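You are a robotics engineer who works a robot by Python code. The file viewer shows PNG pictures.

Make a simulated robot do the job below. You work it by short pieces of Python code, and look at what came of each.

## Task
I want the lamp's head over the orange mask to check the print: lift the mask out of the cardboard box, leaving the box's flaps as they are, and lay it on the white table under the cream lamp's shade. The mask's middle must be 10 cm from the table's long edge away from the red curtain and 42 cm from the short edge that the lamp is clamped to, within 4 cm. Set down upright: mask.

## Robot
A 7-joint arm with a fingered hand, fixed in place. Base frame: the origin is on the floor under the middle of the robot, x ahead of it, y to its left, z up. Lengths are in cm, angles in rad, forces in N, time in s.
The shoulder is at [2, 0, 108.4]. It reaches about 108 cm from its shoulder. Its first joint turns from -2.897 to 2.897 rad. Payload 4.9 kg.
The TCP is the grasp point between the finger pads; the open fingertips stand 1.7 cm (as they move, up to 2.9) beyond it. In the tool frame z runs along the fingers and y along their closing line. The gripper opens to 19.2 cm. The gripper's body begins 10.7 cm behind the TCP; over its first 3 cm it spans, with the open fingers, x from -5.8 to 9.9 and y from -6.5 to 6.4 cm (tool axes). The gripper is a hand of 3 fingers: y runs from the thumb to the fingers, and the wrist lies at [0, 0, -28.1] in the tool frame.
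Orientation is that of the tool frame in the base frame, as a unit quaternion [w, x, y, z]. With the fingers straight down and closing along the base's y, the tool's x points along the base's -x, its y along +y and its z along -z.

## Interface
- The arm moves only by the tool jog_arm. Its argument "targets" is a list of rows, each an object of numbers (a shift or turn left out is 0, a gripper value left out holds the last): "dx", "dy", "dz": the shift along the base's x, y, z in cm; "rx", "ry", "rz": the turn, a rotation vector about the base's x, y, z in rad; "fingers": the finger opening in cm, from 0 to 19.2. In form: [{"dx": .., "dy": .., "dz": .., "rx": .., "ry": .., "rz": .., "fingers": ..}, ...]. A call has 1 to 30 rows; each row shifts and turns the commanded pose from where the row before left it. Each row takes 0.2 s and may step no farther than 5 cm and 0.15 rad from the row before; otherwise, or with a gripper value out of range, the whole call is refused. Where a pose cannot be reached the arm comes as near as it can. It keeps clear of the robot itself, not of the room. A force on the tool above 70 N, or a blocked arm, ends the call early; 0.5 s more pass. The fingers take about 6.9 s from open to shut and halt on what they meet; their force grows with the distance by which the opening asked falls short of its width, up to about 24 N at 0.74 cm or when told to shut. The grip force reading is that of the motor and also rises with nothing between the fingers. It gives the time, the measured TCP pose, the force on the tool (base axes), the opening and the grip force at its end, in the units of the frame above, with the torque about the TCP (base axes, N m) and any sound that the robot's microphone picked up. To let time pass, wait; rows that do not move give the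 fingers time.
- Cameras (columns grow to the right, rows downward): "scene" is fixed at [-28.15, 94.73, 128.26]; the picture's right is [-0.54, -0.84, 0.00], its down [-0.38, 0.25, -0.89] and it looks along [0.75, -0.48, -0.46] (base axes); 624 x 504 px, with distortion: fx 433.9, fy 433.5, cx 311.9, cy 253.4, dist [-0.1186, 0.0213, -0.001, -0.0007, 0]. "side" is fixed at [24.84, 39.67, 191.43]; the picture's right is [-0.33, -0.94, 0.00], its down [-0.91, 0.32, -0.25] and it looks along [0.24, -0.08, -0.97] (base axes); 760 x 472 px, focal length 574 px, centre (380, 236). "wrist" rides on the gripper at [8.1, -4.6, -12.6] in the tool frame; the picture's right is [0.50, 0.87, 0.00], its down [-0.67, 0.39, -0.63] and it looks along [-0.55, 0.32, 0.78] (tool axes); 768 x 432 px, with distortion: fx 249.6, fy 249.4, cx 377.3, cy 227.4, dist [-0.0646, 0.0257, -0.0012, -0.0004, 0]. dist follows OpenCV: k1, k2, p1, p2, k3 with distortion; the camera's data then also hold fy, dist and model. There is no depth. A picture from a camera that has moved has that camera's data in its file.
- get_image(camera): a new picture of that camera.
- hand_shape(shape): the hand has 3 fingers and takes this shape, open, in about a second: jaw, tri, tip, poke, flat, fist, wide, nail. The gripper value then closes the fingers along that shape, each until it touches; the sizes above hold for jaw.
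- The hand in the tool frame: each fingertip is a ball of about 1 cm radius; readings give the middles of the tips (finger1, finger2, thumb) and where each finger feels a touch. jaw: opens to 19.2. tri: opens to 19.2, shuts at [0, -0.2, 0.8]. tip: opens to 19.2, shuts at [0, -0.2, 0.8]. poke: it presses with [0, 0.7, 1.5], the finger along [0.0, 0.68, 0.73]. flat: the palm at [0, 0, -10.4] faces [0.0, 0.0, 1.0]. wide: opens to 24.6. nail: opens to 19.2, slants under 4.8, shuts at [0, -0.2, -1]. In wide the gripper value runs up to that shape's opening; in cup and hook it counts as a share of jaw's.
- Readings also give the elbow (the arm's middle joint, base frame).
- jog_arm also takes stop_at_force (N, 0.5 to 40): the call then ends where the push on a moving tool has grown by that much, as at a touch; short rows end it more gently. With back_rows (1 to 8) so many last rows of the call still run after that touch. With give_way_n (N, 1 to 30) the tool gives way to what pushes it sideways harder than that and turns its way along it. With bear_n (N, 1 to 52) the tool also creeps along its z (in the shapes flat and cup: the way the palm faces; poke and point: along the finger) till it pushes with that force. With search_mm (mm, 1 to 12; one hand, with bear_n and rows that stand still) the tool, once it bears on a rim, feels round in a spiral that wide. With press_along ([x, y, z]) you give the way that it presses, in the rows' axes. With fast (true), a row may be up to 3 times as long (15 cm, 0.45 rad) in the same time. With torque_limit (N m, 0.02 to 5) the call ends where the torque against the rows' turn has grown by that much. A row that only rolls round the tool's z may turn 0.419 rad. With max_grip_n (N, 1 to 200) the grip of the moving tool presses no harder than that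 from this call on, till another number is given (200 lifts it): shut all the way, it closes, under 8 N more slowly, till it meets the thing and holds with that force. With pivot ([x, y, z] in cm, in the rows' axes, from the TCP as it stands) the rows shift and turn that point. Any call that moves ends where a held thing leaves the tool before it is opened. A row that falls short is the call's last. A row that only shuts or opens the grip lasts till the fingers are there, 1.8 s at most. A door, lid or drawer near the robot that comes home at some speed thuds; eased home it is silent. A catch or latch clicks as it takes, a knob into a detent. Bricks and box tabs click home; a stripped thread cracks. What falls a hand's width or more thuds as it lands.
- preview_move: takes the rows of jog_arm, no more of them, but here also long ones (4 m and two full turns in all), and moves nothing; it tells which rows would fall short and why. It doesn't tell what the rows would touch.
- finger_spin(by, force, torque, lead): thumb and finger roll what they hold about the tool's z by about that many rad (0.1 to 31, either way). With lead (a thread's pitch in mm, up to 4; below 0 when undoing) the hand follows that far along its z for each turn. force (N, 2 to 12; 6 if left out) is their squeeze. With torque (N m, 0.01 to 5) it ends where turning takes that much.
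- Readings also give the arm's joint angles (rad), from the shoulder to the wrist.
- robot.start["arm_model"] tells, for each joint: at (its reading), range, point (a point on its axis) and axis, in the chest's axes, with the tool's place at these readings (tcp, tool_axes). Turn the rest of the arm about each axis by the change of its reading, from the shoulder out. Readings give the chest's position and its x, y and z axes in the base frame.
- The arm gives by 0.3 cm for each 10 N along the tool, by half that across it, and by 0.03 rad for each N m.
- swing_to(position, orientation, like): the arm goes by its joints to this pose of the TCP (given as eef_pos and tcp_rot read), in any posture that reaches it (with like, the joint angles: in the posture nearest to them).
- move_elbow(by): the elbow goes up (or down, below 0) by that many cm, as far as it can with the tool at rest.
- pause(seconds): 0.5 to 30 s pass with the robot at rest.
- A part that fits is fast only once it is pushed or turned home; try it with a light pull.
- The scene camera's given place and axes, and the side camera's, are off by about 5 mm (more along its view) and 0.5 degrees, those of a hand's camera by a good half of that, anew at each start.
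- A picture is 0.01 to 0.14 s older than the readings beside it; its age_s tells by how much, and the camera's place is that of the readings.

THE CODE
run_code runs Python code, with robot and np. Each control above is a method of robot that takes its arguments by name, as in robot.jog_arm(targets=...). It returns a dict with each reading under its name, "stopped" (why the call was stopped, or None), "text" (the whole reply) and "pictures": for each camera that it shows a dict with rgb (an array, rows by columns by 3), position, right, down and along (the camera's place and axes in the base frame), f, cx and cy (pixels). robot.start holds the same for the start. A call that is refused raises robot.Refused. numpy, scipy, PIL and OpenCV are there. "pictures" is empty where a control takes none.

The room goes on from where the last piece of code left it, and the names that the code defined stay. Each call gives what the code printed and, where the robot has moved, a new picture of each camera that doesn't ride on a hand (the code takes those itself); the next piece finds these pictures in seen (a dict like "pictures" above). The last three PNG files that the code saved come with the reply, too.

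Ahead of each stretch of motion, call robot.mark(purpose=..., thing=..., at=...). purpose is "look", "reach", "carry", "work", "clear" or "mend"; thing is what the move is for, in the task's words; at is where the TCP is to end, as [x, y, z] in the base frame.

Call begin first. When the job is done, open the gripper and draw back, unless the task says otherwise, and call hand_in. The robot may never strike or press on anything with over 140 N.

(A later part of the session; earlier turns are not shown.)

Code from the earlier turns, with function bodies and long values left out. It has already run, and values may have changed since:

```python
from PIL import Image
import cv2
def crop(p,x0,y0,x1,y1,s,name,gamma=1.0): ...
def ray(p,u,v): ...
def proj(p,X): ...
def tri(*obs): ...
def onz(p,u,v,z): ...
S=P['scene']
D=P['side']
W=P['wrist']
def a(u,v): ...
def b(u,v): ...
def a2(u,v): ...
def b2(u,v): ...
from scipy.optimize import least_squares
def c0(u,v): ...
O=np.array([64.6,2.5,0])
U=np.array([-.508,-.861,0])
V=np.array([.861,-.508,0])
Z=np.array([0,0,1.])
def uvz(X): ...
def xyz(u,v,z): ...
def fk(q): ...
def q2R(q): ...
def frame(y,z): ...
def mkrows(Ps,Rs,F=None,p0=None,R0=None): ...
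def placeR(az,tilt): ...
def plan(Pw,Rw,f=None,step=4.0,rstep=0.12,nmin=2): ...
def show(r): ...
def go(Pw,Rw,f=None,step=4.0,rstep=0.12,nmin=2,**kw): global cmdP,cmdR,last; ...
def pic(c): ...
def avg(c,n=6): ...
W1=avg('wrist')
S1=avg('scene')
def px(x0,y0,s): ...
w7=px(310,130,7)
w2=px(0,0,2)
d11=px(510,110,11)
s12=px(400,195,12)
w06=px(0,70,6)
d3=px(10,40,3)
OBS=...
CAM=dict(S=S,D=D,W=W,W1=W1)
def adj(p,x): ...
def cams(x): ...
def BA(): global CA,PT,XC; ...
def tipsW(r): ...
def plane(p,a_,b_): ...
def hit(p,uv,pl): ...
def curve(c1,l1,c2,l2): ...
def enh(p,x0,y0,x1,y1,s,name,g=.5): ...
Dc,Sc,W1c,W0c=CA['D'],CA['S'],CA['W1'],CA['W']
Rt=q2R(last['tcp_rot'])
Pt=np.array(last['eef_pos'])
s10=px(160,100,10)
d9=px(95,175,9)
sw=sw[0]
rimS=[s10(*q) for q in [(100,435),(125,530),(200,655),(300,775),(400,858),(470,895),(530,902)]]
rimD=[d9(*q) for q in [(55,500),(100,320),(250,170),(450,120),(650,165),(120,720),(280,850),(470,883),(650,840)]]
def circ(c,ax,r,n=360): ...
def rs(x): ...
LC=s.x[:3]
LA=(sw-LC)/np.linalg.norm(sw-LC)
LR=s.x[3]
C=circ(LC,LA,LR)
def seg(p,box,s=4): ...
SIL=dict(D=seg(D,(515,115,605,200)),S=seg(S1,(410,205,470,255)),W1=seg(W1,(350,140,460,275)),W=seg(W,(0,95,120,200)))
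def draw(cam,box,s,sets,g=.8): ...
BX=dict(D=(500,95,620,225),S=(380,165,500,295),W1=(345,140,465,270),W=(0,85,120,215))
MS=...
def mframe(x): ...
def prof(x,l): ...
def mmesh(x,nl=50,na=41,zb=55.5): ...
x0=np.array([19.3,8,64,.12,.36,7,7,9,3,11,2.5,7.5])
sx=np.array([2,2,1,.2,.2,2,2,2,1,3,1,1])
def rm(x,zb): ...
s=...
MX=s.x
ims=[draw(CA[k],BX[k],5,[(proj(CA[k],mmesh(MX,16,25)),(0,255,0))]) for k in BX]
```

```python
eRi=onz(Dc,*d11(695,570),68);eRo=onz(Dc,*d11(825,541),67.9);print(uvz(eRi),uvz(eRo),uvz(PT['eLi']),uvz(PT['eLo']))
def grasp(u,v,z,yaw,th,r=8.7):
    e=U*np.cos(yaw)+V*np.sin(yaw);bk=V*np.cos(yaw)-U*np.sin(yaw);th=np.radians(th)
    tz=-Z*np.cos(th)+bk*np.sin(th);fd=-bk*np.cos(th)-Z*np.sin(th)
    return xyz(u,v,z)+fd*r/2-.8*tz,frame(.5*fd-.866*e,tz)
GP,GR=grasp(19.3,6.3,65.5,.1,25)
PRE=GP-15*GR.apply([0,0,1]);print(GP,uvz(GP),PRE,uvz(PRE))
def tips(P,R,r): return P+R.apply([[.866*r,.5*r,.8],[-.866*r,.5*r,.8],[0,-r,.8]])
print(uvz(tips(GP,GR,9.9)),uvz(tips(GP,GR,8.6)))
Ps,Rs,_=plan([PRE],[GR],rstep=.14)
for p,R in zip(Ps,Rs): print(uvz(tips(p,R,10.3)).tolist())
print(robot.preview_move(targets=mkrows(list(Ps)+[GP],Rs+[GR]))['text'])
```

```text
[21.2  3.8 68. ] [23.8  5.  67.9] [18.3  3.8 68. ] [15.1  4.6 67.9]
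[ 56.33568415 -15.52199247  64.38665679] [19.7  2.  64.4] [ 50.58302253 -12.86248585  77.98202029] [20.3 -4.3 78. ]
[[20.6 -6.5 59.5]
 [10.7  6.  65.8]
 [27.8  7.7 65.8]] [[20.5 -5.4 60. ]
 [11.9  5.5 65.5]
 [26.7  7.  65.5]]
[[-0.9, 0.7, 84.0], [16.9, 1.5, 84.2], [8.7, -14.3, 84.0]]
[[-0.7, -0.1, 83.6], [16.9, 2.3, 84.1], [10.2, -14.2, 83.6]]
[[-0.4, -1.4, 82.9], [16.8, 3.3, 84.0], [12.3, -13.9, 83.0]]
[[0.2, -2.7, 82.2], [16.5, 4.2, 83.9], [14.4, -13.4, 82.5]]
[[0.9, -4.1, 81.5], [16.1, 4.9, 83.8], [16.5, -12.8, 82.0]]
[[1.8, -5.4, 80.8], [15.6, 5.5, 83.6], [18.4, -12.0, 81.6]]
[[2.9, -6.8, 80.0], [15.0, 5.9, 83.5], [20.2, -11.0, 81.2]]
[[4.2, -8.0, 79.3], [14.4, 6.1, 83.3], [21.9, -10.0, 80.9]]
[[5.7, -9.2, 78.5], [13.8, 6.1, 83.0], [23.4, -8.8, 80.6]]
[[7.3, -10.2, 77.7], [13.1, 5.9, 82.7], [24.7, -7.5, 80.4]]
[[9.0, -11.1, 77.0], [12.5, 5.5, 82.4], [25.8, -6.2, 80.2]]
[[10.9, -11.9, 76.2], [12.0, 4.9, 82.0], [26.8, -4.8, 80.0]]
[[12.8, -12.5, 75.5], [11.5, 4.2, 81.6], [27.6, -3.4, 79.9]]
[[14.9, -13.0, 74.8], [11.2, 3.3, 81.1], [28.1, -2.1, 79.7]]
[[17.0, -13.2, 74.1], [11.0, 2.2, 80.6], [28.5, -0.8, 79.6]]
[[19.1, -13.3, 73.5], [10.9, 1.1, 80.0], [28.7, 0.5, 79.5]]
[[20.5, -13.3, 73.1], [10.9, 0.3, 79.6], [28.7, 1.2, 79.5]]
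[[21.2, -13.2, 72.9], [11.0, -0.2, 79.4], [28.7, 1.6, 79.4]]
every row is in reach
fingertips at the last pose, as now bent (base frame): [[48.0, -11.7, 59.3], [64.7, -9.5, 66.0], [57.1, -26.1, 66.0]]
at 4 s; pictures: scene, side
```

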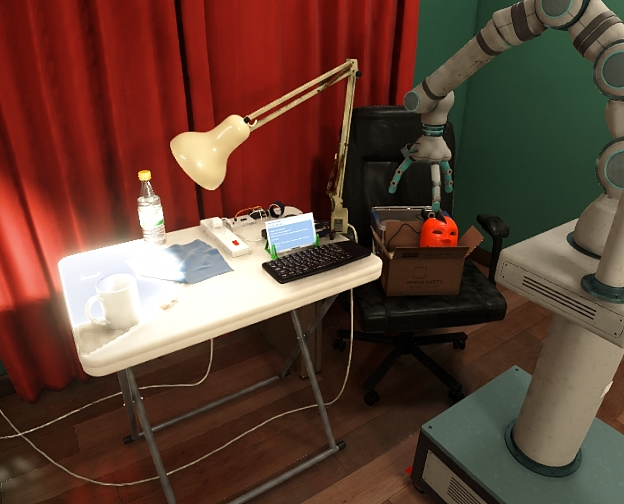

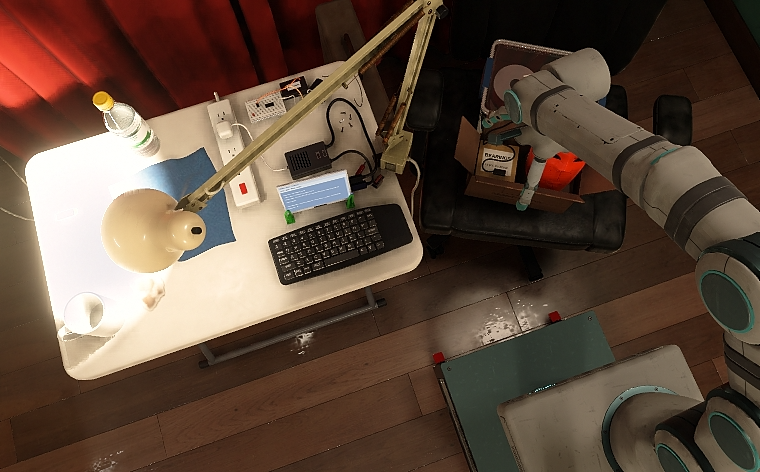

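```python
robot.mark(purpose='reach',thing='orange mask',at=GP.tolist())
go([PRE],[GR],f=17.8,rstep=.14)
W2=avg('wrist');crop(W2,0,0,768,432,2,'a.png',.8)
print({k:v for k,v in W2.items() if k!='rgb'})
q=proj(W2,xyz(19,5,64))[0].astype(int);print(q)
B2=(q[0]-100,q[1]-85,q[0]+100,q[1]+85);print(B2)
crop(W2,*B2,7,'b.png',.8)
```

```text
time: 8.7
eef_pos: [50.39, -12.91, 78.03]
tcp_rot: [0.194, -0.045, 0.975, -0.098]
ft_force: [-0.4, -0.1, 0.0]
ft_torque: [0.02, -0.02, -0.01]
gripper_width: 17.53
finger_force: 0.0
shape: jaw
fingertips: [[8.56, 4.88, 0.74], [-8.6, 4.84, 0.81], [0.03, -9.87, 0.66]]
joint angles: [0.175, -0.246, 0.972, 1.967, -1.354, 0.108, -0.506]
elbow: [12.63, -1.79, 136.9]
joints allow a turn about the tool's z of: [4.363, -3.665]
chest position: [0.1, -0.1, 108.4]
chest axes: [[1.0, -0.0002, 0.0], [0.0002, 1.0, 0.0], [0.0, 0.0, 1.0]]
{'position': array([ 38.17, -16.33,  87.45]), 'right': array([-0.5031,  0.7839, -0.3638]), 'down': array([0.3571, 0.5719, 0.7385]), 'along': array([ 0.787 ,  0.2417, -0.5677]), 'f': 249.6, 'cx': 377.3, 'cy': 227.4, 'fy': 249.4, 'dist': array([-0.0646,  0.0257, -0.0012, -0.0004,  0.    ]), 'model': 'radial', 'age_s': 0.025}
[359 145]
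(np.int64(259), np.int64(60), np.int64(459), np.int64(230))
at 9 s; pictures: scene, side, a.png, b.png
```

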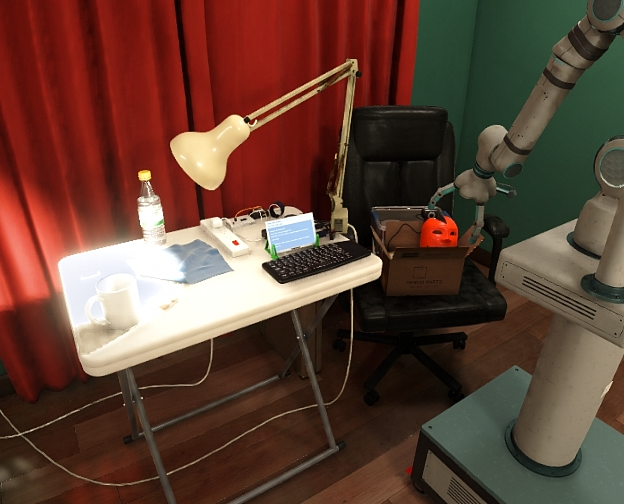

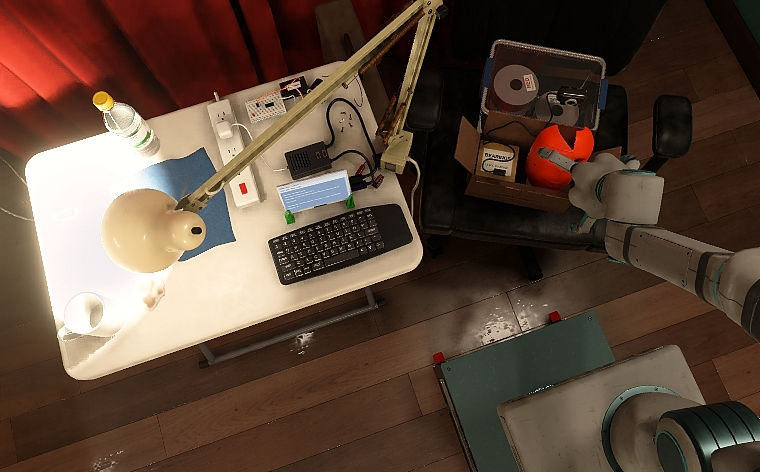

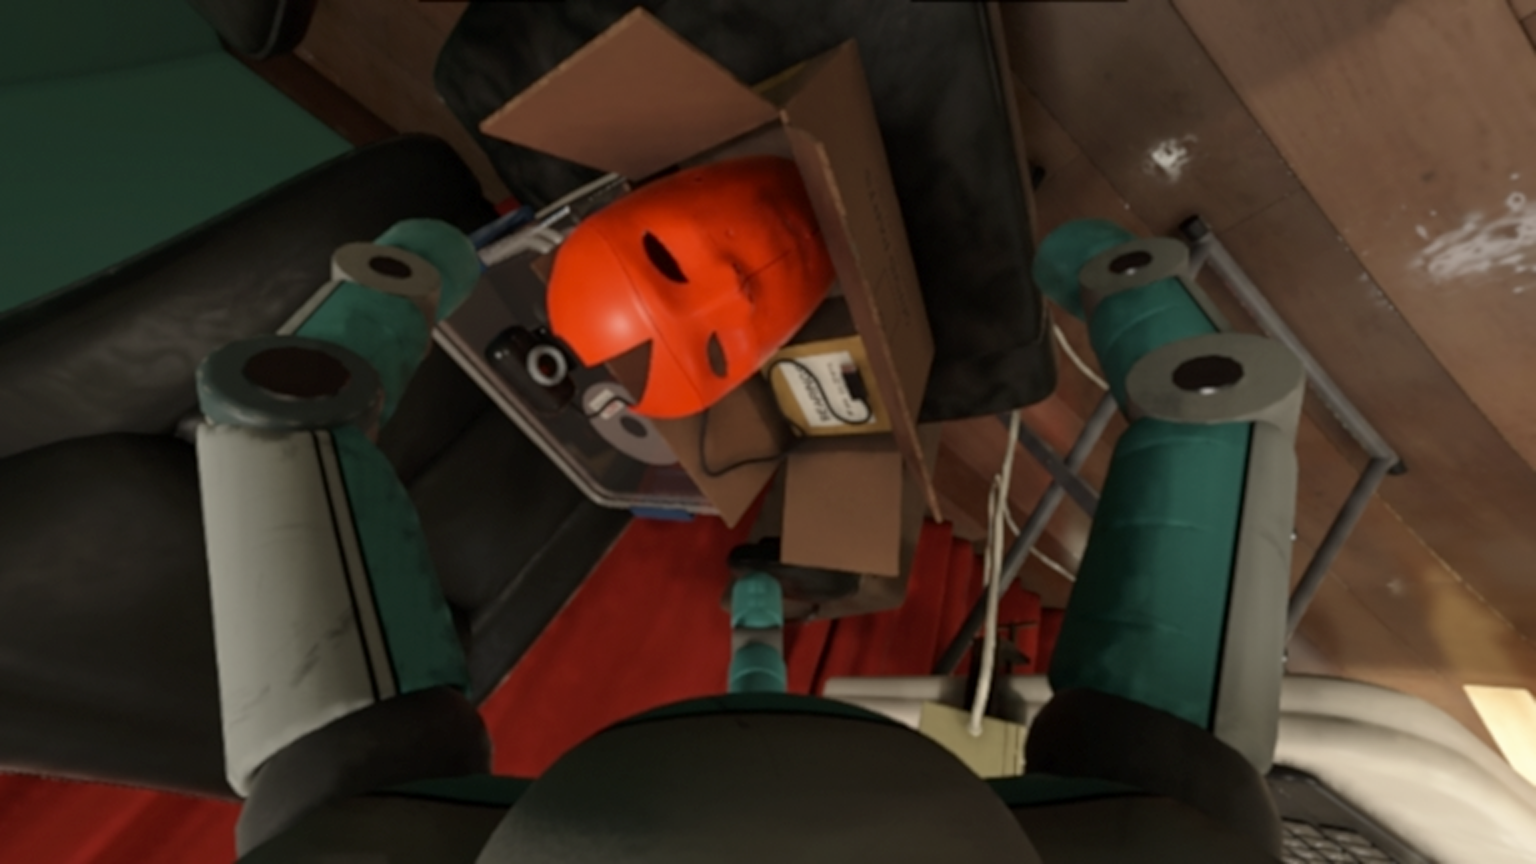

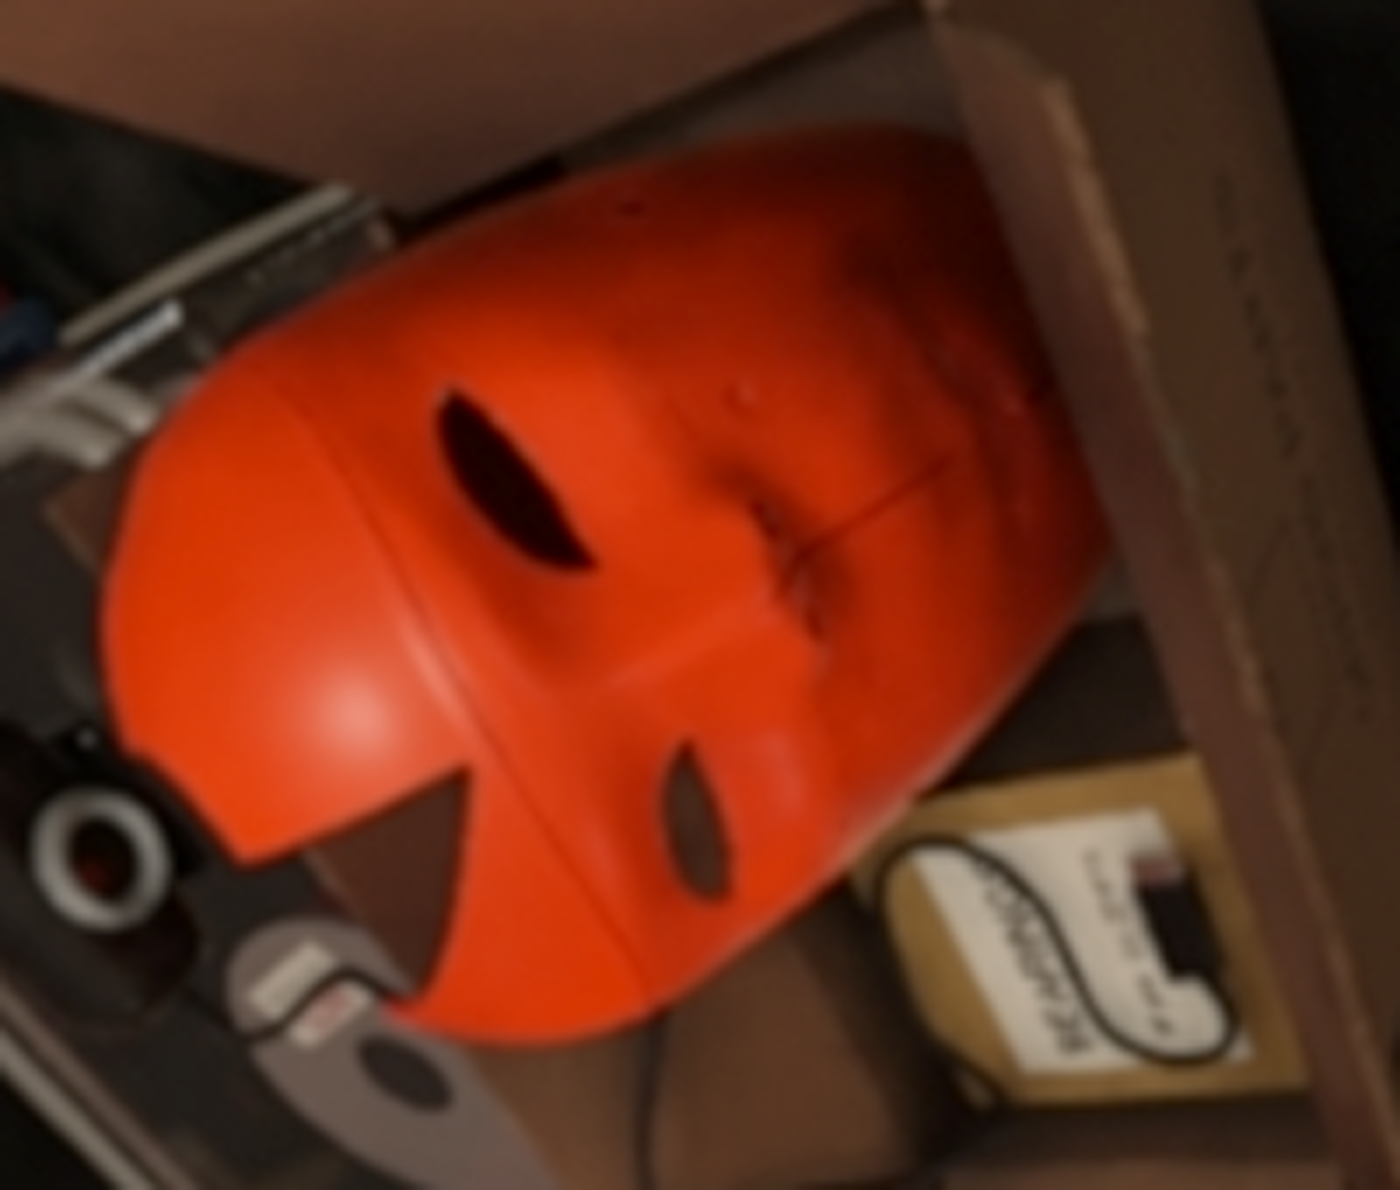

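```python
v7=px(259,60,7)
CAM['W2']=W2
for n,q in dict(eLo=v7(726,902),eLi=v7(688,735),notch=v7(470,766),hornL=v7(383,1010),hornR=v7(122,750),lens=v7(100,858),rff=w2(640,8),rfb=w2(480,127),bfr=w2(783,115),ffr=w2(820,143),ffl=w2(940,521),lff=w2(897,575),lfb=w2(780,561),bkl=w2(731,527),bfrb=w2(853,40)).items(): OBS[n]['W2']=q
OBS['eRi']=dict(W2=v7(598,568),D=d11(695,570),S=s12(598,470))
OBS['eRo']=dict(W2=v7(448,388),D=d11(825,541),S=s12(668,460))
OBS['hornRt']=dict(W2=v7(243,865),W1=w7(762,862),D=d11(728,232),S=s12(520,255))
BA()
MS['W2']=[v7(*q) for q in [(960,145),(900,126),(830,120),(740,130),(640,155),(550,180),(400,248),(300,305),(210,370),(145,450),(105,570),(103,680),(450,1038),(530,1047),(620,1025),(750,945),(850,870),(950,772),(1050,650),(1105,555)]]
# richer model: ring may run past 90 deg, superellipse section
x0=np.array([19.3,8,64,.12,.3,6.7,6.5,9,3,12,2.5,7.5, 1.65,2.0, 14]);sx=np.array([2,2,1,.2,.2,2,2,2,1,3,1,1,.2,.3,4])
def mmesh(x,nl=60,na=41,zb=55.5):
    c,lat,lg,n=mframe(x);l=np.linspace(-min(x[9],14),x[11],nl);an=np.linspace(-x[12],x[12],na)
    k=prof(x,l)[:,None];x2=x.copy();x2[9]=x[14];k2=prof(x2,l)[:,None];sp=lambda t:np.sign(t)*np.abs(t)**(2/x[13])
    X=c+(x[5]*k*sp(np.sin(an)))[...,None]*lat+(x[6]*k2*sp(np.cos(an)))[...,None]*n+l[:,None,None]*lg
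    for j in range(na):
        i=np.argmax(X[:,j,2]>=zb)
        if i>0:
            f=(zb-X[i-1,j,2])/(X[i,j,2]-X[i-1,j,2]);X[:i,j]=X[i-1,j]+f*(X[i,j]-X[i-1,j])
    return X.reshape(-1,3)
def rm(x,zb):
    X=mmesh(x,zb=zb);o=list((x-x0)/sx*.5)
    for k,l in MS.items():
        h=cv2.convexHull(proj(CA[k],X).astype(np.float32));o+=[cv2.pointPolygonTest(h,q,True)*(.6 if k=='W2' else 1) for q in l]
    c,lat,lg,n=mframe(x)
    for nme in ['hole','notch','eLo','eRo']:
        d=PT[nme]-c;o.append(20*((abs(d@lat/x[5])**x[13]+abs(d@n/x[6])**x[13])**(1/x[13])-prof(x,d@lg)))
    o+=list(3*(X[-41]-PT['hornL']))+list(3*(X[-1]-PT['hornR']))
    o+=[8*(((PT['eLi']+PT['eRi'])/2-c)@lat),8*(((PT['eLo']+PT['eRo'])/2-c)@lat),5*((PT['eLo']-PT['eRo'])@n)]
    return np.array(o,float)
np.set_printoptions(suppress=True,precision=2)
for zb in [54,55,56,57,55.5]:
    s=least_squares(rm,x0,args=(zb,),diff_step=1e-3,x_scale=sx);print(zb,s.x.round(2),round(s.cost,1))
MX=s.x;MM=mmesh(MX)
BX2=dict(BX);BX2.pop('W');
ims=[draw(CA[k],BX2[k],5,[(proj(CA[k],mmesh(MX,20,25)),(0,255,0))]) for k in BX2]+[draw(CA['W2'],(250,40,450,257),3,[(proj(CA['W2'],mmesh(MX,20,25)),(0,255,0))])[:650]]
Image.fromarray(np.vstack([np.hstack(ims[:2]),np.hstack(ims[2:])])).save('a.png')
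pl=plane(CA['W1'],w7(528,112),w7(835,298));print('grey left',uvz(hit(CA['W2'],v7(1110,620),pl)))
pl=plane(CA['W1'],w7(315,440),w7(385,480));print('grey right',uvz(hit(CA['W2'],v7(850,40),pl)))
```

```text
[-0.2  0.3 -1.9 -0.5  0.9  0.1  0.5  0.5  0.3 -0.4 -0.8  0.2  0.2  0.3
 -0.2 -0.6 -0.9 -0.2] 24.665194169854153
hole [ 60.8 -11.2  63.1] [13.7  3.7 63.1] [0.0, 0.2, 0.1, 0.1]
eLo [ 61.1 -13.1  67.7] [15.2  4.9 67.7] [0.3, 0.5, 0.1, 0.2, 0.7]
eLi [ 58.6 -15.5  67.7] [18.5  4.  67.7] [0.2, 0.2, 0.2, 1.2, 0.9]
notch [ 59.1 -17.8  70.3] [20.2  5.6 70.3] [0.6, 0.3, 0.3, 0.3]
hornL [ 66.1 -16.8  70.5] [15.9 11.1 70.5] [0.2, 0.3, 0.2]
hornR [ 63.4 -22.5  70.9] [22.1 11.6 70.9] [0.8, 0.3, 0.4]
nose [ 56.  -15.5  67.3] [19.8  1.7 67.3] [1.1, 0.9, 0.2]
ffr [ 47.5 -16.7  67. ] [25.2 -5.  67. ] [0.3, 0.2, 0.6, 0.1]
bfr [ 50.7 -19.1  60.4] [25.6 -1.  60.4] [0.4, 0.4, 0.6, 0.3]
rff [ 47.9 -24.3  67.9] [31.6 -0.8 67.9] [0.8, 0.5, 0.2, 0.1]
rfb [ 57.  -29.7  68.1] [31.6  9.8 68.1] [0.2, 0.2, 0.0, 0.0]
bear [ 67.8 -11.4  58.1] [10.3  9.8 58.1] [0.0, 0.2, 0.1]
lens [ 70.8 -23.1  68.4] [18.9 18.4 68.4] [0.5, 0.2, 0.1, 0.4]
lfb [76.2  2.  68.1] [-5.5 10.3 68.1] [0.1, 0.4, 0.4, 0.4]
lff [67.1  7.6 68.1] [-5.7 -0.5 68.1] [0.0, 0.2, 0.1]
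ffl [60.3  4.6 66.9] [ 0.4 -4.8 66.9] [0.5, 0.7, 0.3, 0.4]
bfl [64.   2.8 60.3] [ 0.  -0.6 60.3] [0.5, 0.9, 0.5]
bkl [75.  -4.2 68.8] [ 0.5 12.3 68.8] [0.5, 0.2, 0.1, 0.6]
bfrb [ 50.6 -19.3  45.9] [25.9 -1.  45.9] [1.0, 0.6, 0.5, 0.1]
switch [72.1 54.3 77. ] [-48.4 -19.9  77. ] [0.2, 0.4, 0.1]
clothfr [62.5 59.2 74.3] [-47.7 -30.6  74.3] [0.2, 0.3, 0.4]
clothbr [85.5 60.4 74.3] [-60.4 -11.4  74.3] [0.4, 0.7]
cap [89.6 71.8 95.6] [-72.4 -13.7  95.6] [0.1, 0.2]
mug [55.4 88.3 83.6] [-69.2 -51.5  83.6] [0.2, 0.2]
eRi [ 57.3 -18.   67.2] [21.3  4.1 67.2] [0.2, 0.4, 0.2]
eRo [ 57.2 -21.3  66.3] [24.2  5.8 66.3] [0.3, 0.2, 1.3]
hornRt [ 62.8 -19.7  71.7] [20.1  9.7 71.7] [0.7, 0.5, 0.4, 0.2]
54 [18.74 10.79 63.1   0.08  0.23  6.94  9.59  8.11  3.7  14.88  2.19  7.58
  1.36  2.22 21.24] 121.3
55 [18.75 10.66 63.36  0.08  0.24  6.9   9.13  7.88  3.54 15.3   2.25  7.35
  1.37  2.31 23.13] 121.9
56 [18.75 10.29 63.57  0.09  0.26  6.8   8.36  7.75  3.51 16.71  2.23  7.21
  1.42  2.44 26.49] 125.4
57 [18.76 10.02 63.63  0.09  0.28  6.77  8.01  7.68  3.62 16.67  2.59  7.18
  1.44  2.43 27.18] 136.4
55.5 [18.75 10.5  63.54  0.09  0.25  6.84  8.72  7.77  3.44 15.77  2.29  7.23
  1.4   2.4  24.56] 123.2
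grey left [13.3  1.6 57. ]
grey right [24.7  2.6 56.2]
at 9 s; pictures: a.png
```

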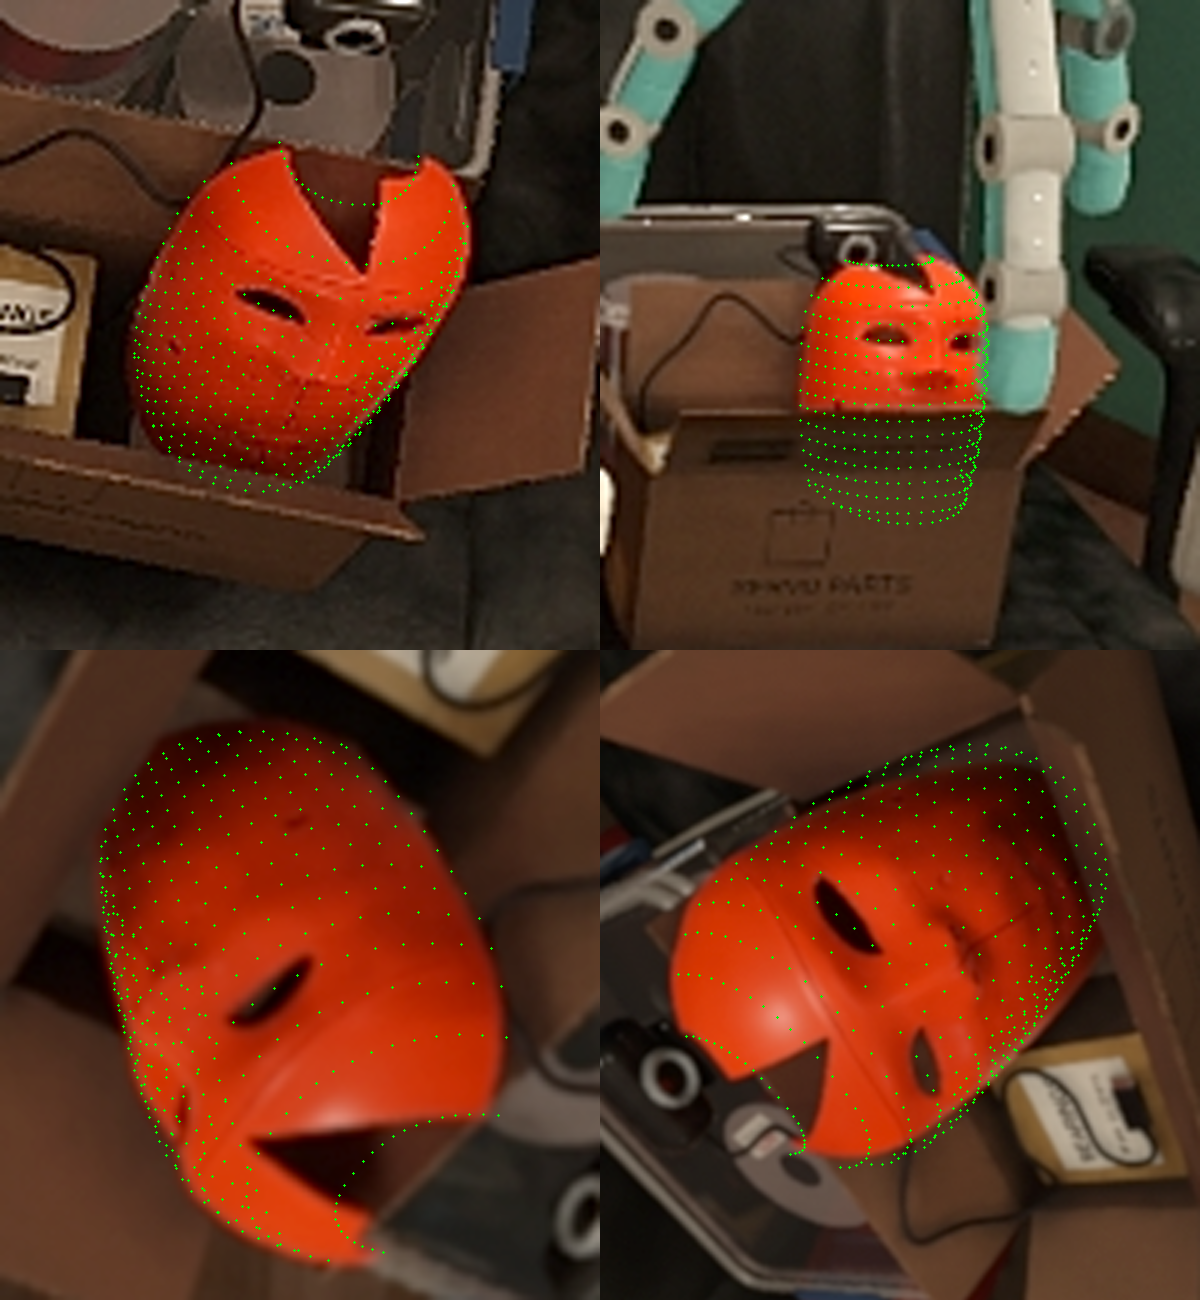

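```python
def mframe(x):
    yaw,t,ro=x[3],x[4],x[15];lat=U*np.cos(yaw)+V*np.sin(yaw);bk=V*np.cos(yaw)-U*np.sin(yaw);lg=Z*np.cos(t)+bk*np.sin(t)
    return xyz(*x[:3]),lat*np.cos(ro)-lg*np.sin(ro),lg*np.cos(ro)+lat*np.sin(ro),-bk*np.cos(t)+Z*np.sin(t)
x0=np.array([19,8,64,.12,.3,6.7,6.5,9,3,12,2.5,7.5, 1.65,2.0, 14,.15]);sx=np.array([2,2,1,.2,.2,2,2,2,1,3,1,1,.2,.3,4,.2])
def rm(x,zb):
    X=mmesh(x,zb=zb);o=list((x-x0)/sx*.5)
    for k,l in MS.items():
        h=cv2.convexHull(proj(CA[k],X).astype(np.float32));o+=[cv2.pointPolygonTest(h,q,True)*(.6 if k=='W2' else 1) for q in l]
    c,lat,lg,n=mframe(x)
    for nme in ['hole','notch','hornL','hornRt']:
        d=PT[nme]-c;o.append(20*((abs(d@lat/x[5])**x[13]+abs(d@n/x[6])**x[13])**(1/x[13])-prof(x,d@lg)))
    o+=list(3*(X[-1]-PT['hornR']))
    o+=[8*(((PT['eLi']+PT['eRi'])/2-c)@lat),8*(((PT['eLo']+PT['eRo'])/2-c)@lat),5*((PT['eLo']-PT['eRo'])@n),5*((PT['eLo']-PT['eRo'])@lg)]
    return np.array(o,float)
for zb in [54,55,56,57,58,56.5]:
    s=least_squares(rm,x0,args=(zb,),diff_step=1e-3,x_scale=sx);print(zb,s.x.round(2),round(s.cost,1))
MX=s.x;MM=mmesh(MX,200,121,zb=56.5)
ims=[draw(CA[k],BX2[k],5,[(proj(CA[k],mmesh(MX,20,25,56.5)),(0,255,0))]) for k in BX2]+[draw(CA['W2'],(250,40,450,257),3,[(proj(CA['W2'],mmesh(MX,20,25,56.5)),(0,255,0))])[:650]]
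Image.fromarray(np.vstack([np.hstack(ims[:2]),np.hstack(ims[2:])])).save('a.png')
Q=np.stack([(MM-O)@U,(MM-O)@V,MM[:,2]],1)
for z in [56.5,58,60,62,64,65,66,67,68]:
    m=Q[np.abs(Q[:,2]-z)<.06];o=[]
    for v in [4,5,6,7,8,9]:
        k=m[np.abs(m[:,1]-v)<.15]
        if len(k):o.append((v,round(k[:,0].min(),1),round(k[:,0].max(),1)))
    print(z,m[:,1].min().round(1),m[:,1].max().round(1),np.array(o).tolist())
```

```text
54 [19.14  8.98 64.87  0.15  0.37  6.68  6.4   6.96  2.49 13.82  3.07  6.62
  1.64  2.14 17.69  0.15] 11.9
55 [19.14  8.98 64.85  0.15  0.37  6.68  6.41  6.98  2.49 13.85  3.04  6.64
  1.64  2.14 17.72  0.15] 11.9
56 [19.11  8.99 64.65  0.15  0.36  6.7   6.5   7.17  2.55 14.3   2.65  6.83
  1.62  2.18 19.55  0.14] 11.3
57 [19.1   8.88 64.46  0.15  0.37  6.69  6.4   7.39  2.63 15.84  2.23  7.05
  1.63  2.23 23.42  0.15] 14.3
58 [19.13  8.88 64.75  0.15  0.39  6.67  6.27  7.12  2.5  18.09  2.23  6.79
  1.64  2.24 26.47  0.15] 29.8
56.5 [19.1   8.92 64.48  0.14  0.36  6.7   6.48  7.36  2.62 14.9   2.39  7.02
  1.62  2.21 21.22  0.14] 11.8
56.5 -0.5 7.1 [[4.0, 13.0, 23.9], [5.0, 12.8, 24.1], [6.0, 24.2, 24.2], [7.0, 24.2, 24.2]]
58 -0.1 7.7 [[4.0, 12.9, 24.3], [5.0, 12.6, 24.5], [6.0, 12.4, 24.7], [7.0, 24.7, 24.7]]
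60 0.4 8.6 [[4.0, 12.9, 24.5], [5.0, 12.5, 24.9], [6.0, 12.3, 25.1], [7.0, 25.2, 25.2], [8.0, 25.2, 25.2]]
62 1.1 9.4 [[4.0, 13.1, 24.4], [5.0, 12.7, 24.9], [6.0, 12.4, 25.3], [7.0, 12.3, 25.5], [8.0, 25.5, 25.5], [9.0, 25.5, 25.5]]
64 1.8 10.2 [[4.0, 13.6, 24.2], [5.0, 13.1, 24.9], [6.0, 12.7, 25.3], [7.0, 12.5, 25.6], [8.0, 12.3, 25.8], [9.0, 25.8, 25.8]]
65 2.1 10.6 [[4.0, 14.0, 23.9], [5.0, 13.3, 24.7], [6.0, 12.9, 25.2], [7.0, 12.6, 25.6], [8.0, 12.4, 25.8], [9.0, 25.9, 25.9]]
66 2.5 10.9 [[4.0, 14.4, 23.5], [5.0, 13.7, 24.5], [6.0, 13.1, 25.2], [7.0, 12.8, 25.6], [8.0, 12.6, 25.8], [9.0, 12.5, 25.8]]
67 2.9 11.2 [[4.0, 14.9, 23.1], [5.0, 14.0, 24.2], [6.0, 13.4, 24.9], [7.0, 13.0, 25.4], [8.0, 12.8, 25.6], [9.0, 12.7, 25.7]]
68 3.3 11.5 [[4.0, 15.7, 22.2], [5.0, 14.6, 23.7], [6.0, 13.8, 24.6], [7.0, 13.3, 25.0], [8.0, 13.1, 25.3], [9.0, 13.0, 25.4]]
at 9 s; pictures: a.png
```

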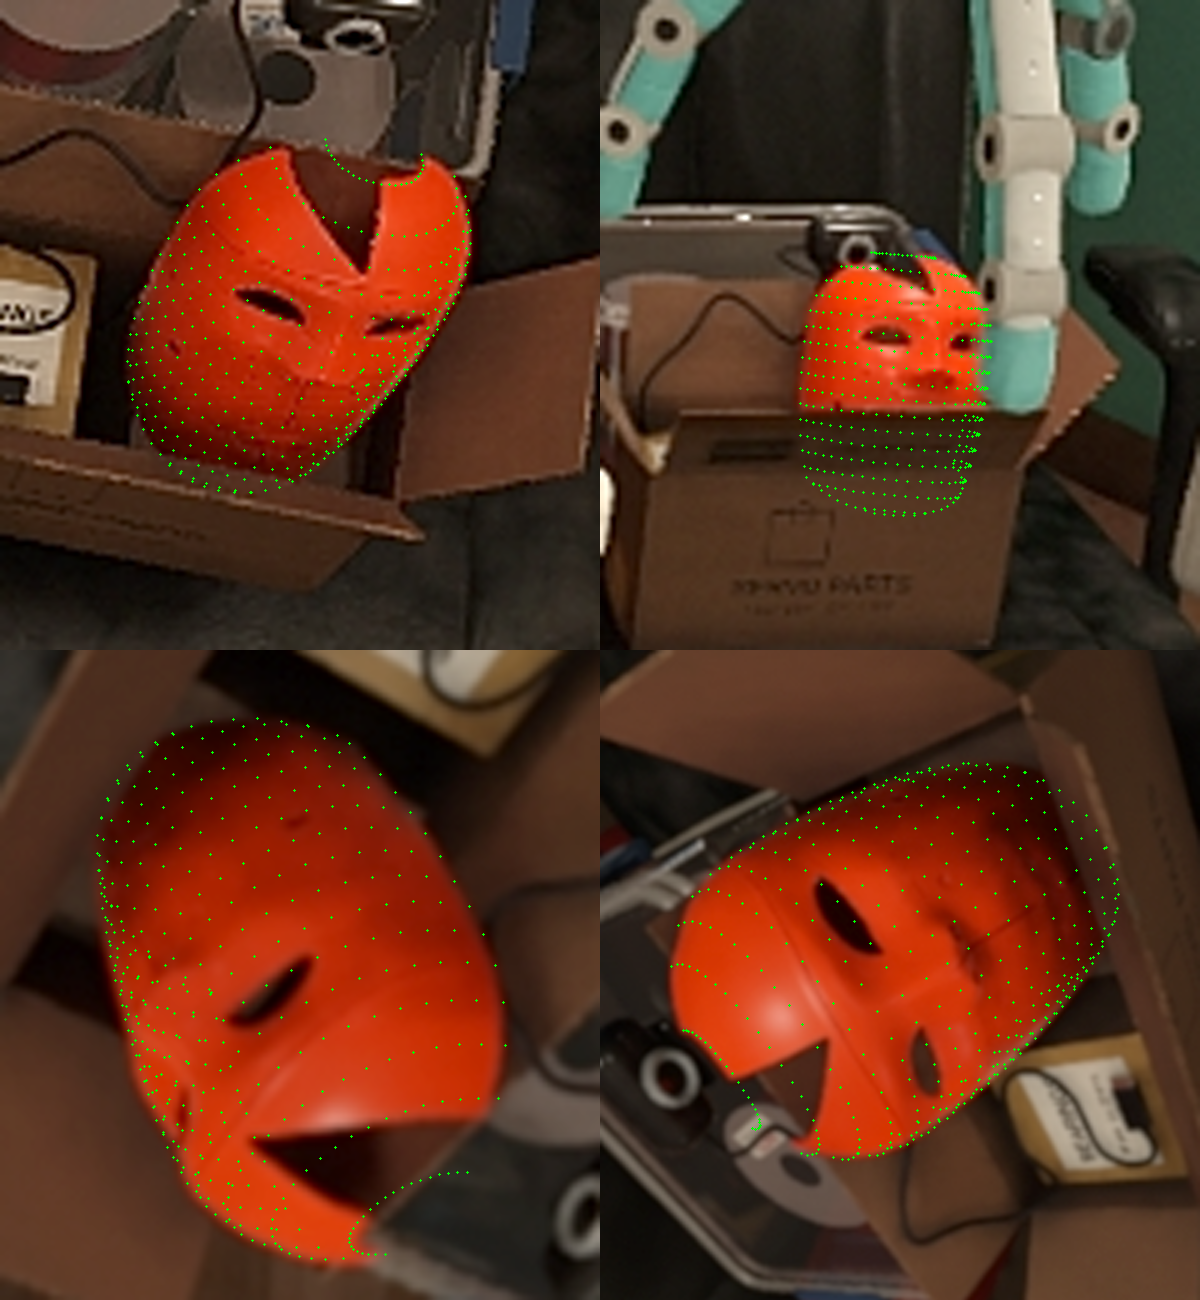

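```python
GP,GR=grasp(19.15,6.9,65.2,.12,26);print(GP)
robot.mark(purpose='reach',thing='orange mask',at=GP.tolist())
go([GP],[GR],f=17.2,step=1.5)
print(uvz(tipsW(last)))
W3=avg('wrist',3);crop(W3,0,0,768,432,2,'a.png',.8)
S3=avg('scene',3);crop(S3,370,170,510,300,8,'b.png',.8)
```

```text
[ 56.91 -15.78  64.01]
time: 11.7
eef_pos: [56.66, -15.92, 63.97]
tcp_rot: [0.201, -0.052, 0.973, -0.1]
ft_force: [0.7, -0.2, -0.6]
ft_torque: [0.0, 0.0, 0.0]
gripper_width: 17.11
finger_force: 0.0
shape: jaw
fingertips: [[8.35, 4.78, 0.65], [-8.26, 4.8, 0.72], [0.12, -9.55, 0.81]]
joint angles: [0.241, -0.077, 1.646, 1.119, -1.518, 0.072, -0.419]
elbow: [17.88, -4.18, 122.55]
joints allow a turn about the tool's z of: [3.665, -3.665]
chest position: [0.11, -0.1, 108.4]
chest axes: [[1.0, -0.0002, -0.0001], [0.0002, 1.0, 0.0], [0.0001, 0.0, 1.0]]
[[20.9 -5.8 59.2]
 [11.1  6.1 65.4]
 [27.6  8.  65.3]]
at 12 s; pictures: scene, side, a.png, b.png
```

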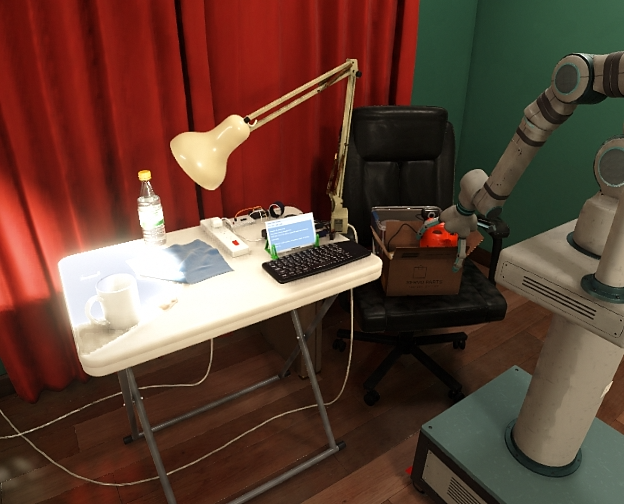

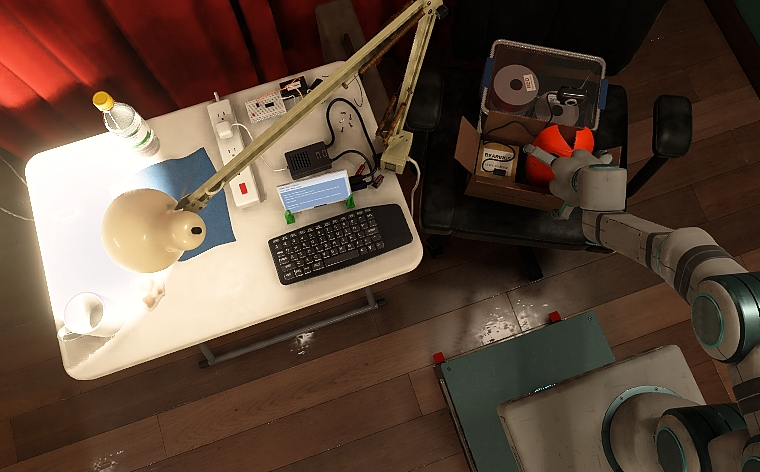

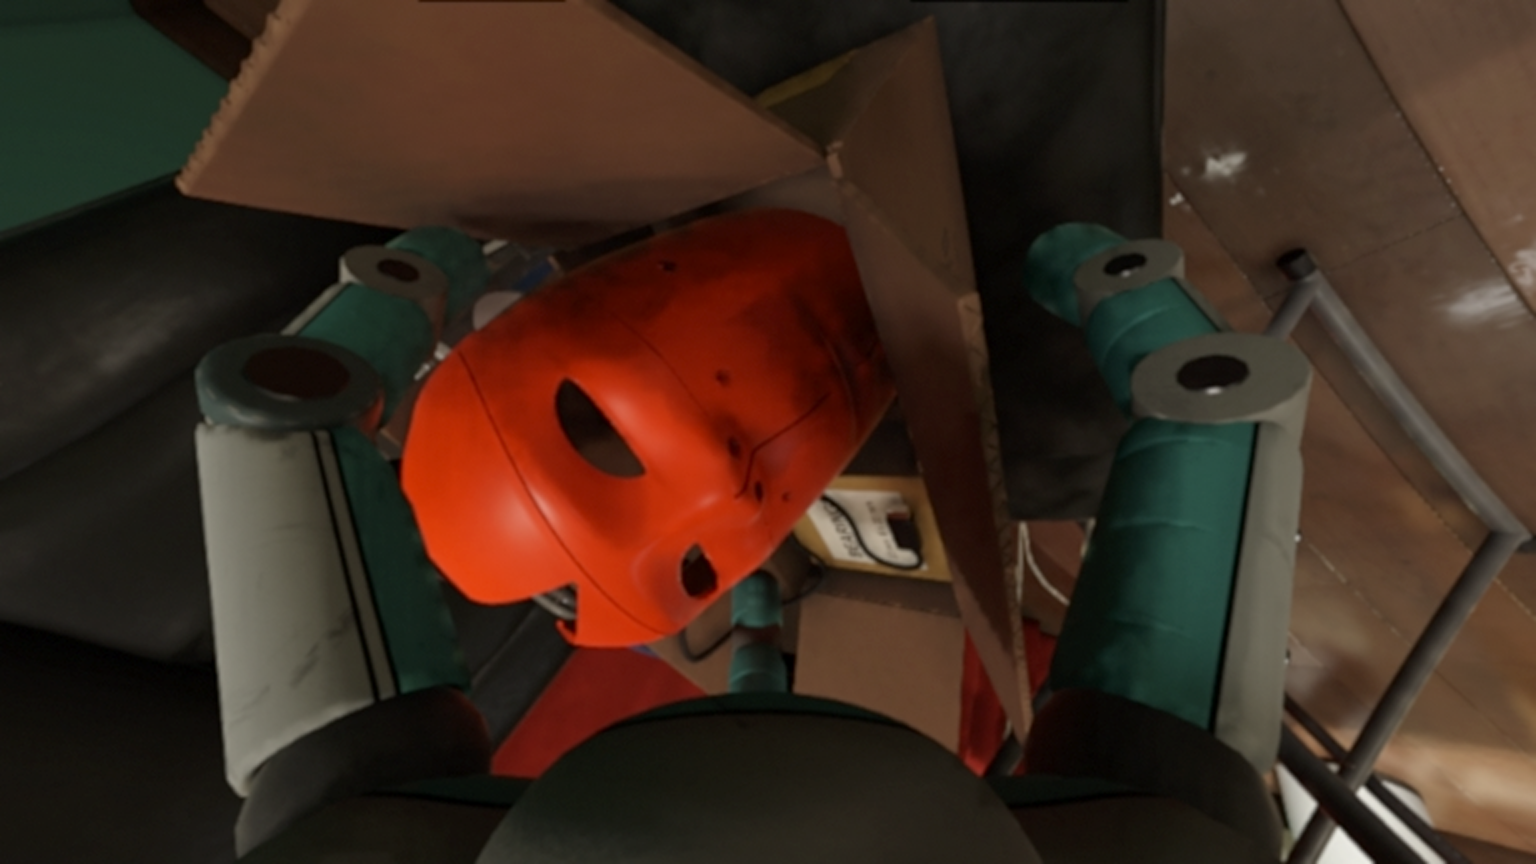

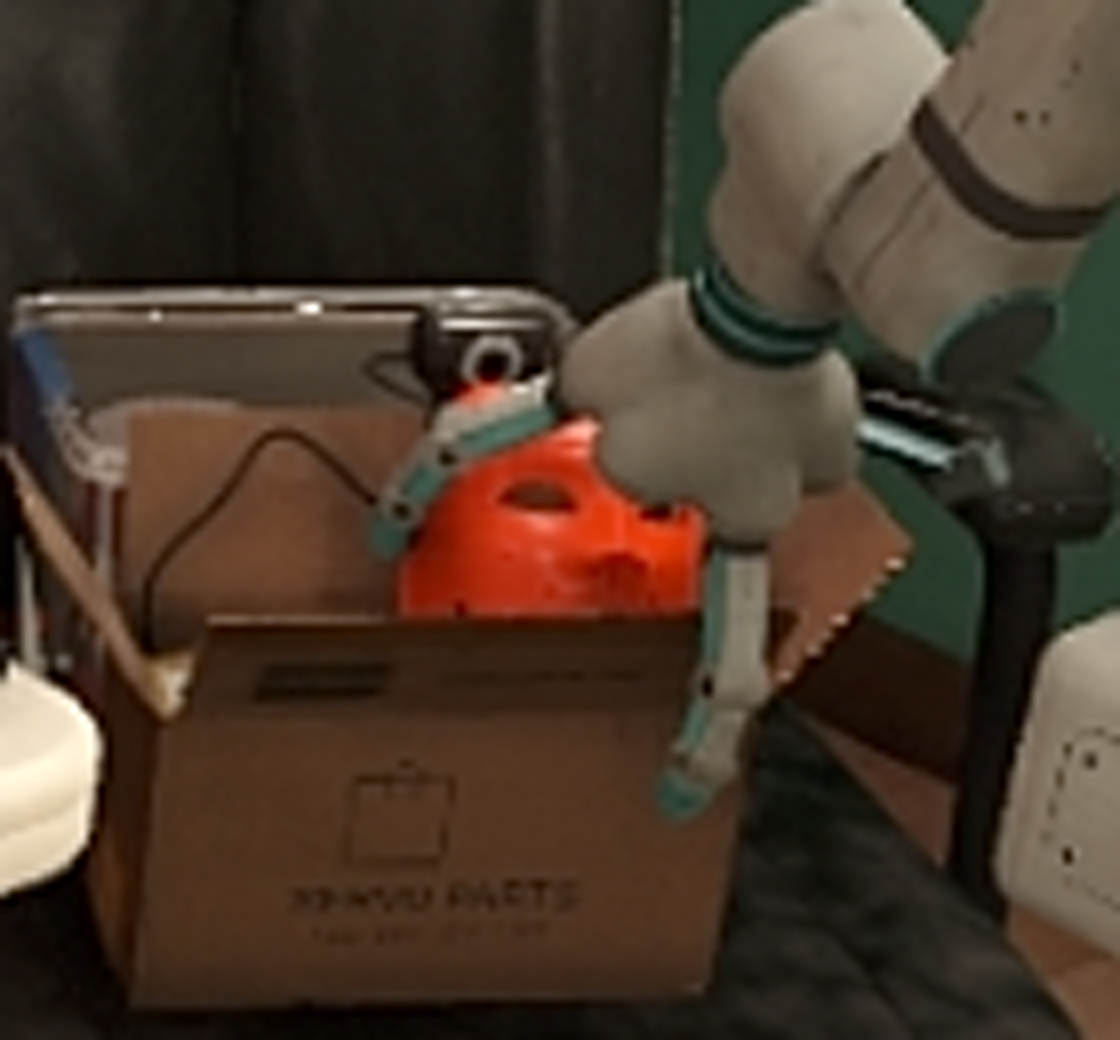

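```python
last=robot.jog_arm(targets=[dict(fingers=14.3),{},{},{}],max_grip_n=14);print(last['text']);print(uvz(tipsW(last)))
W4=avg('wrist',3);crop(W4,0,0,768,432,2,'a.png',.8)
S4=avg('scene',3);crop(S4,370,170,510,300,8,'b.png',.8)
```

```text
time: 13.6
eef_pos: [56.64, -15.92, 63.96]
tcp_rot: [0.204, -0.052, 0.973, -0.099]
ft_force: [-0.1, -0.3, 0.9]
mean force: [0.02, -0.19, 0.56]
ft_torque: [0.07, 0.02, -0.01]
gripper_width: 13.3
finger_force: 1.2
shape: jaw
fingertips: [[6.21, 3.66, 0.85], [-6.72, 3.96, 0.66], [-0.02, -8.53, 0.83]]
touch: [-, [-6.37, 3.28, 0.97], [-0.54, -7.95, 0.62]]
joint angles: [0.243, -0.079, 1.649, 1.117, -1.518, 0.07, -0.417]
elbow: [17.88, -4.18, 122.55]
joints allow a turn about the tool's z of: [3.665, -3.665]
chest position: [0.1, -0.1, 108.4]
chest axes: [[1.0, -0.0002, -0.0001], [0.0002, 1.0, 0.0], [0.0001, 0.0, 1.0]]
[[20.5 -3.6 60. ]
 [12.7  5.4 65.1]
 [26.7  7.6 65. ]]
at 14 s; pictures: scene, side, a.png, b.png
```

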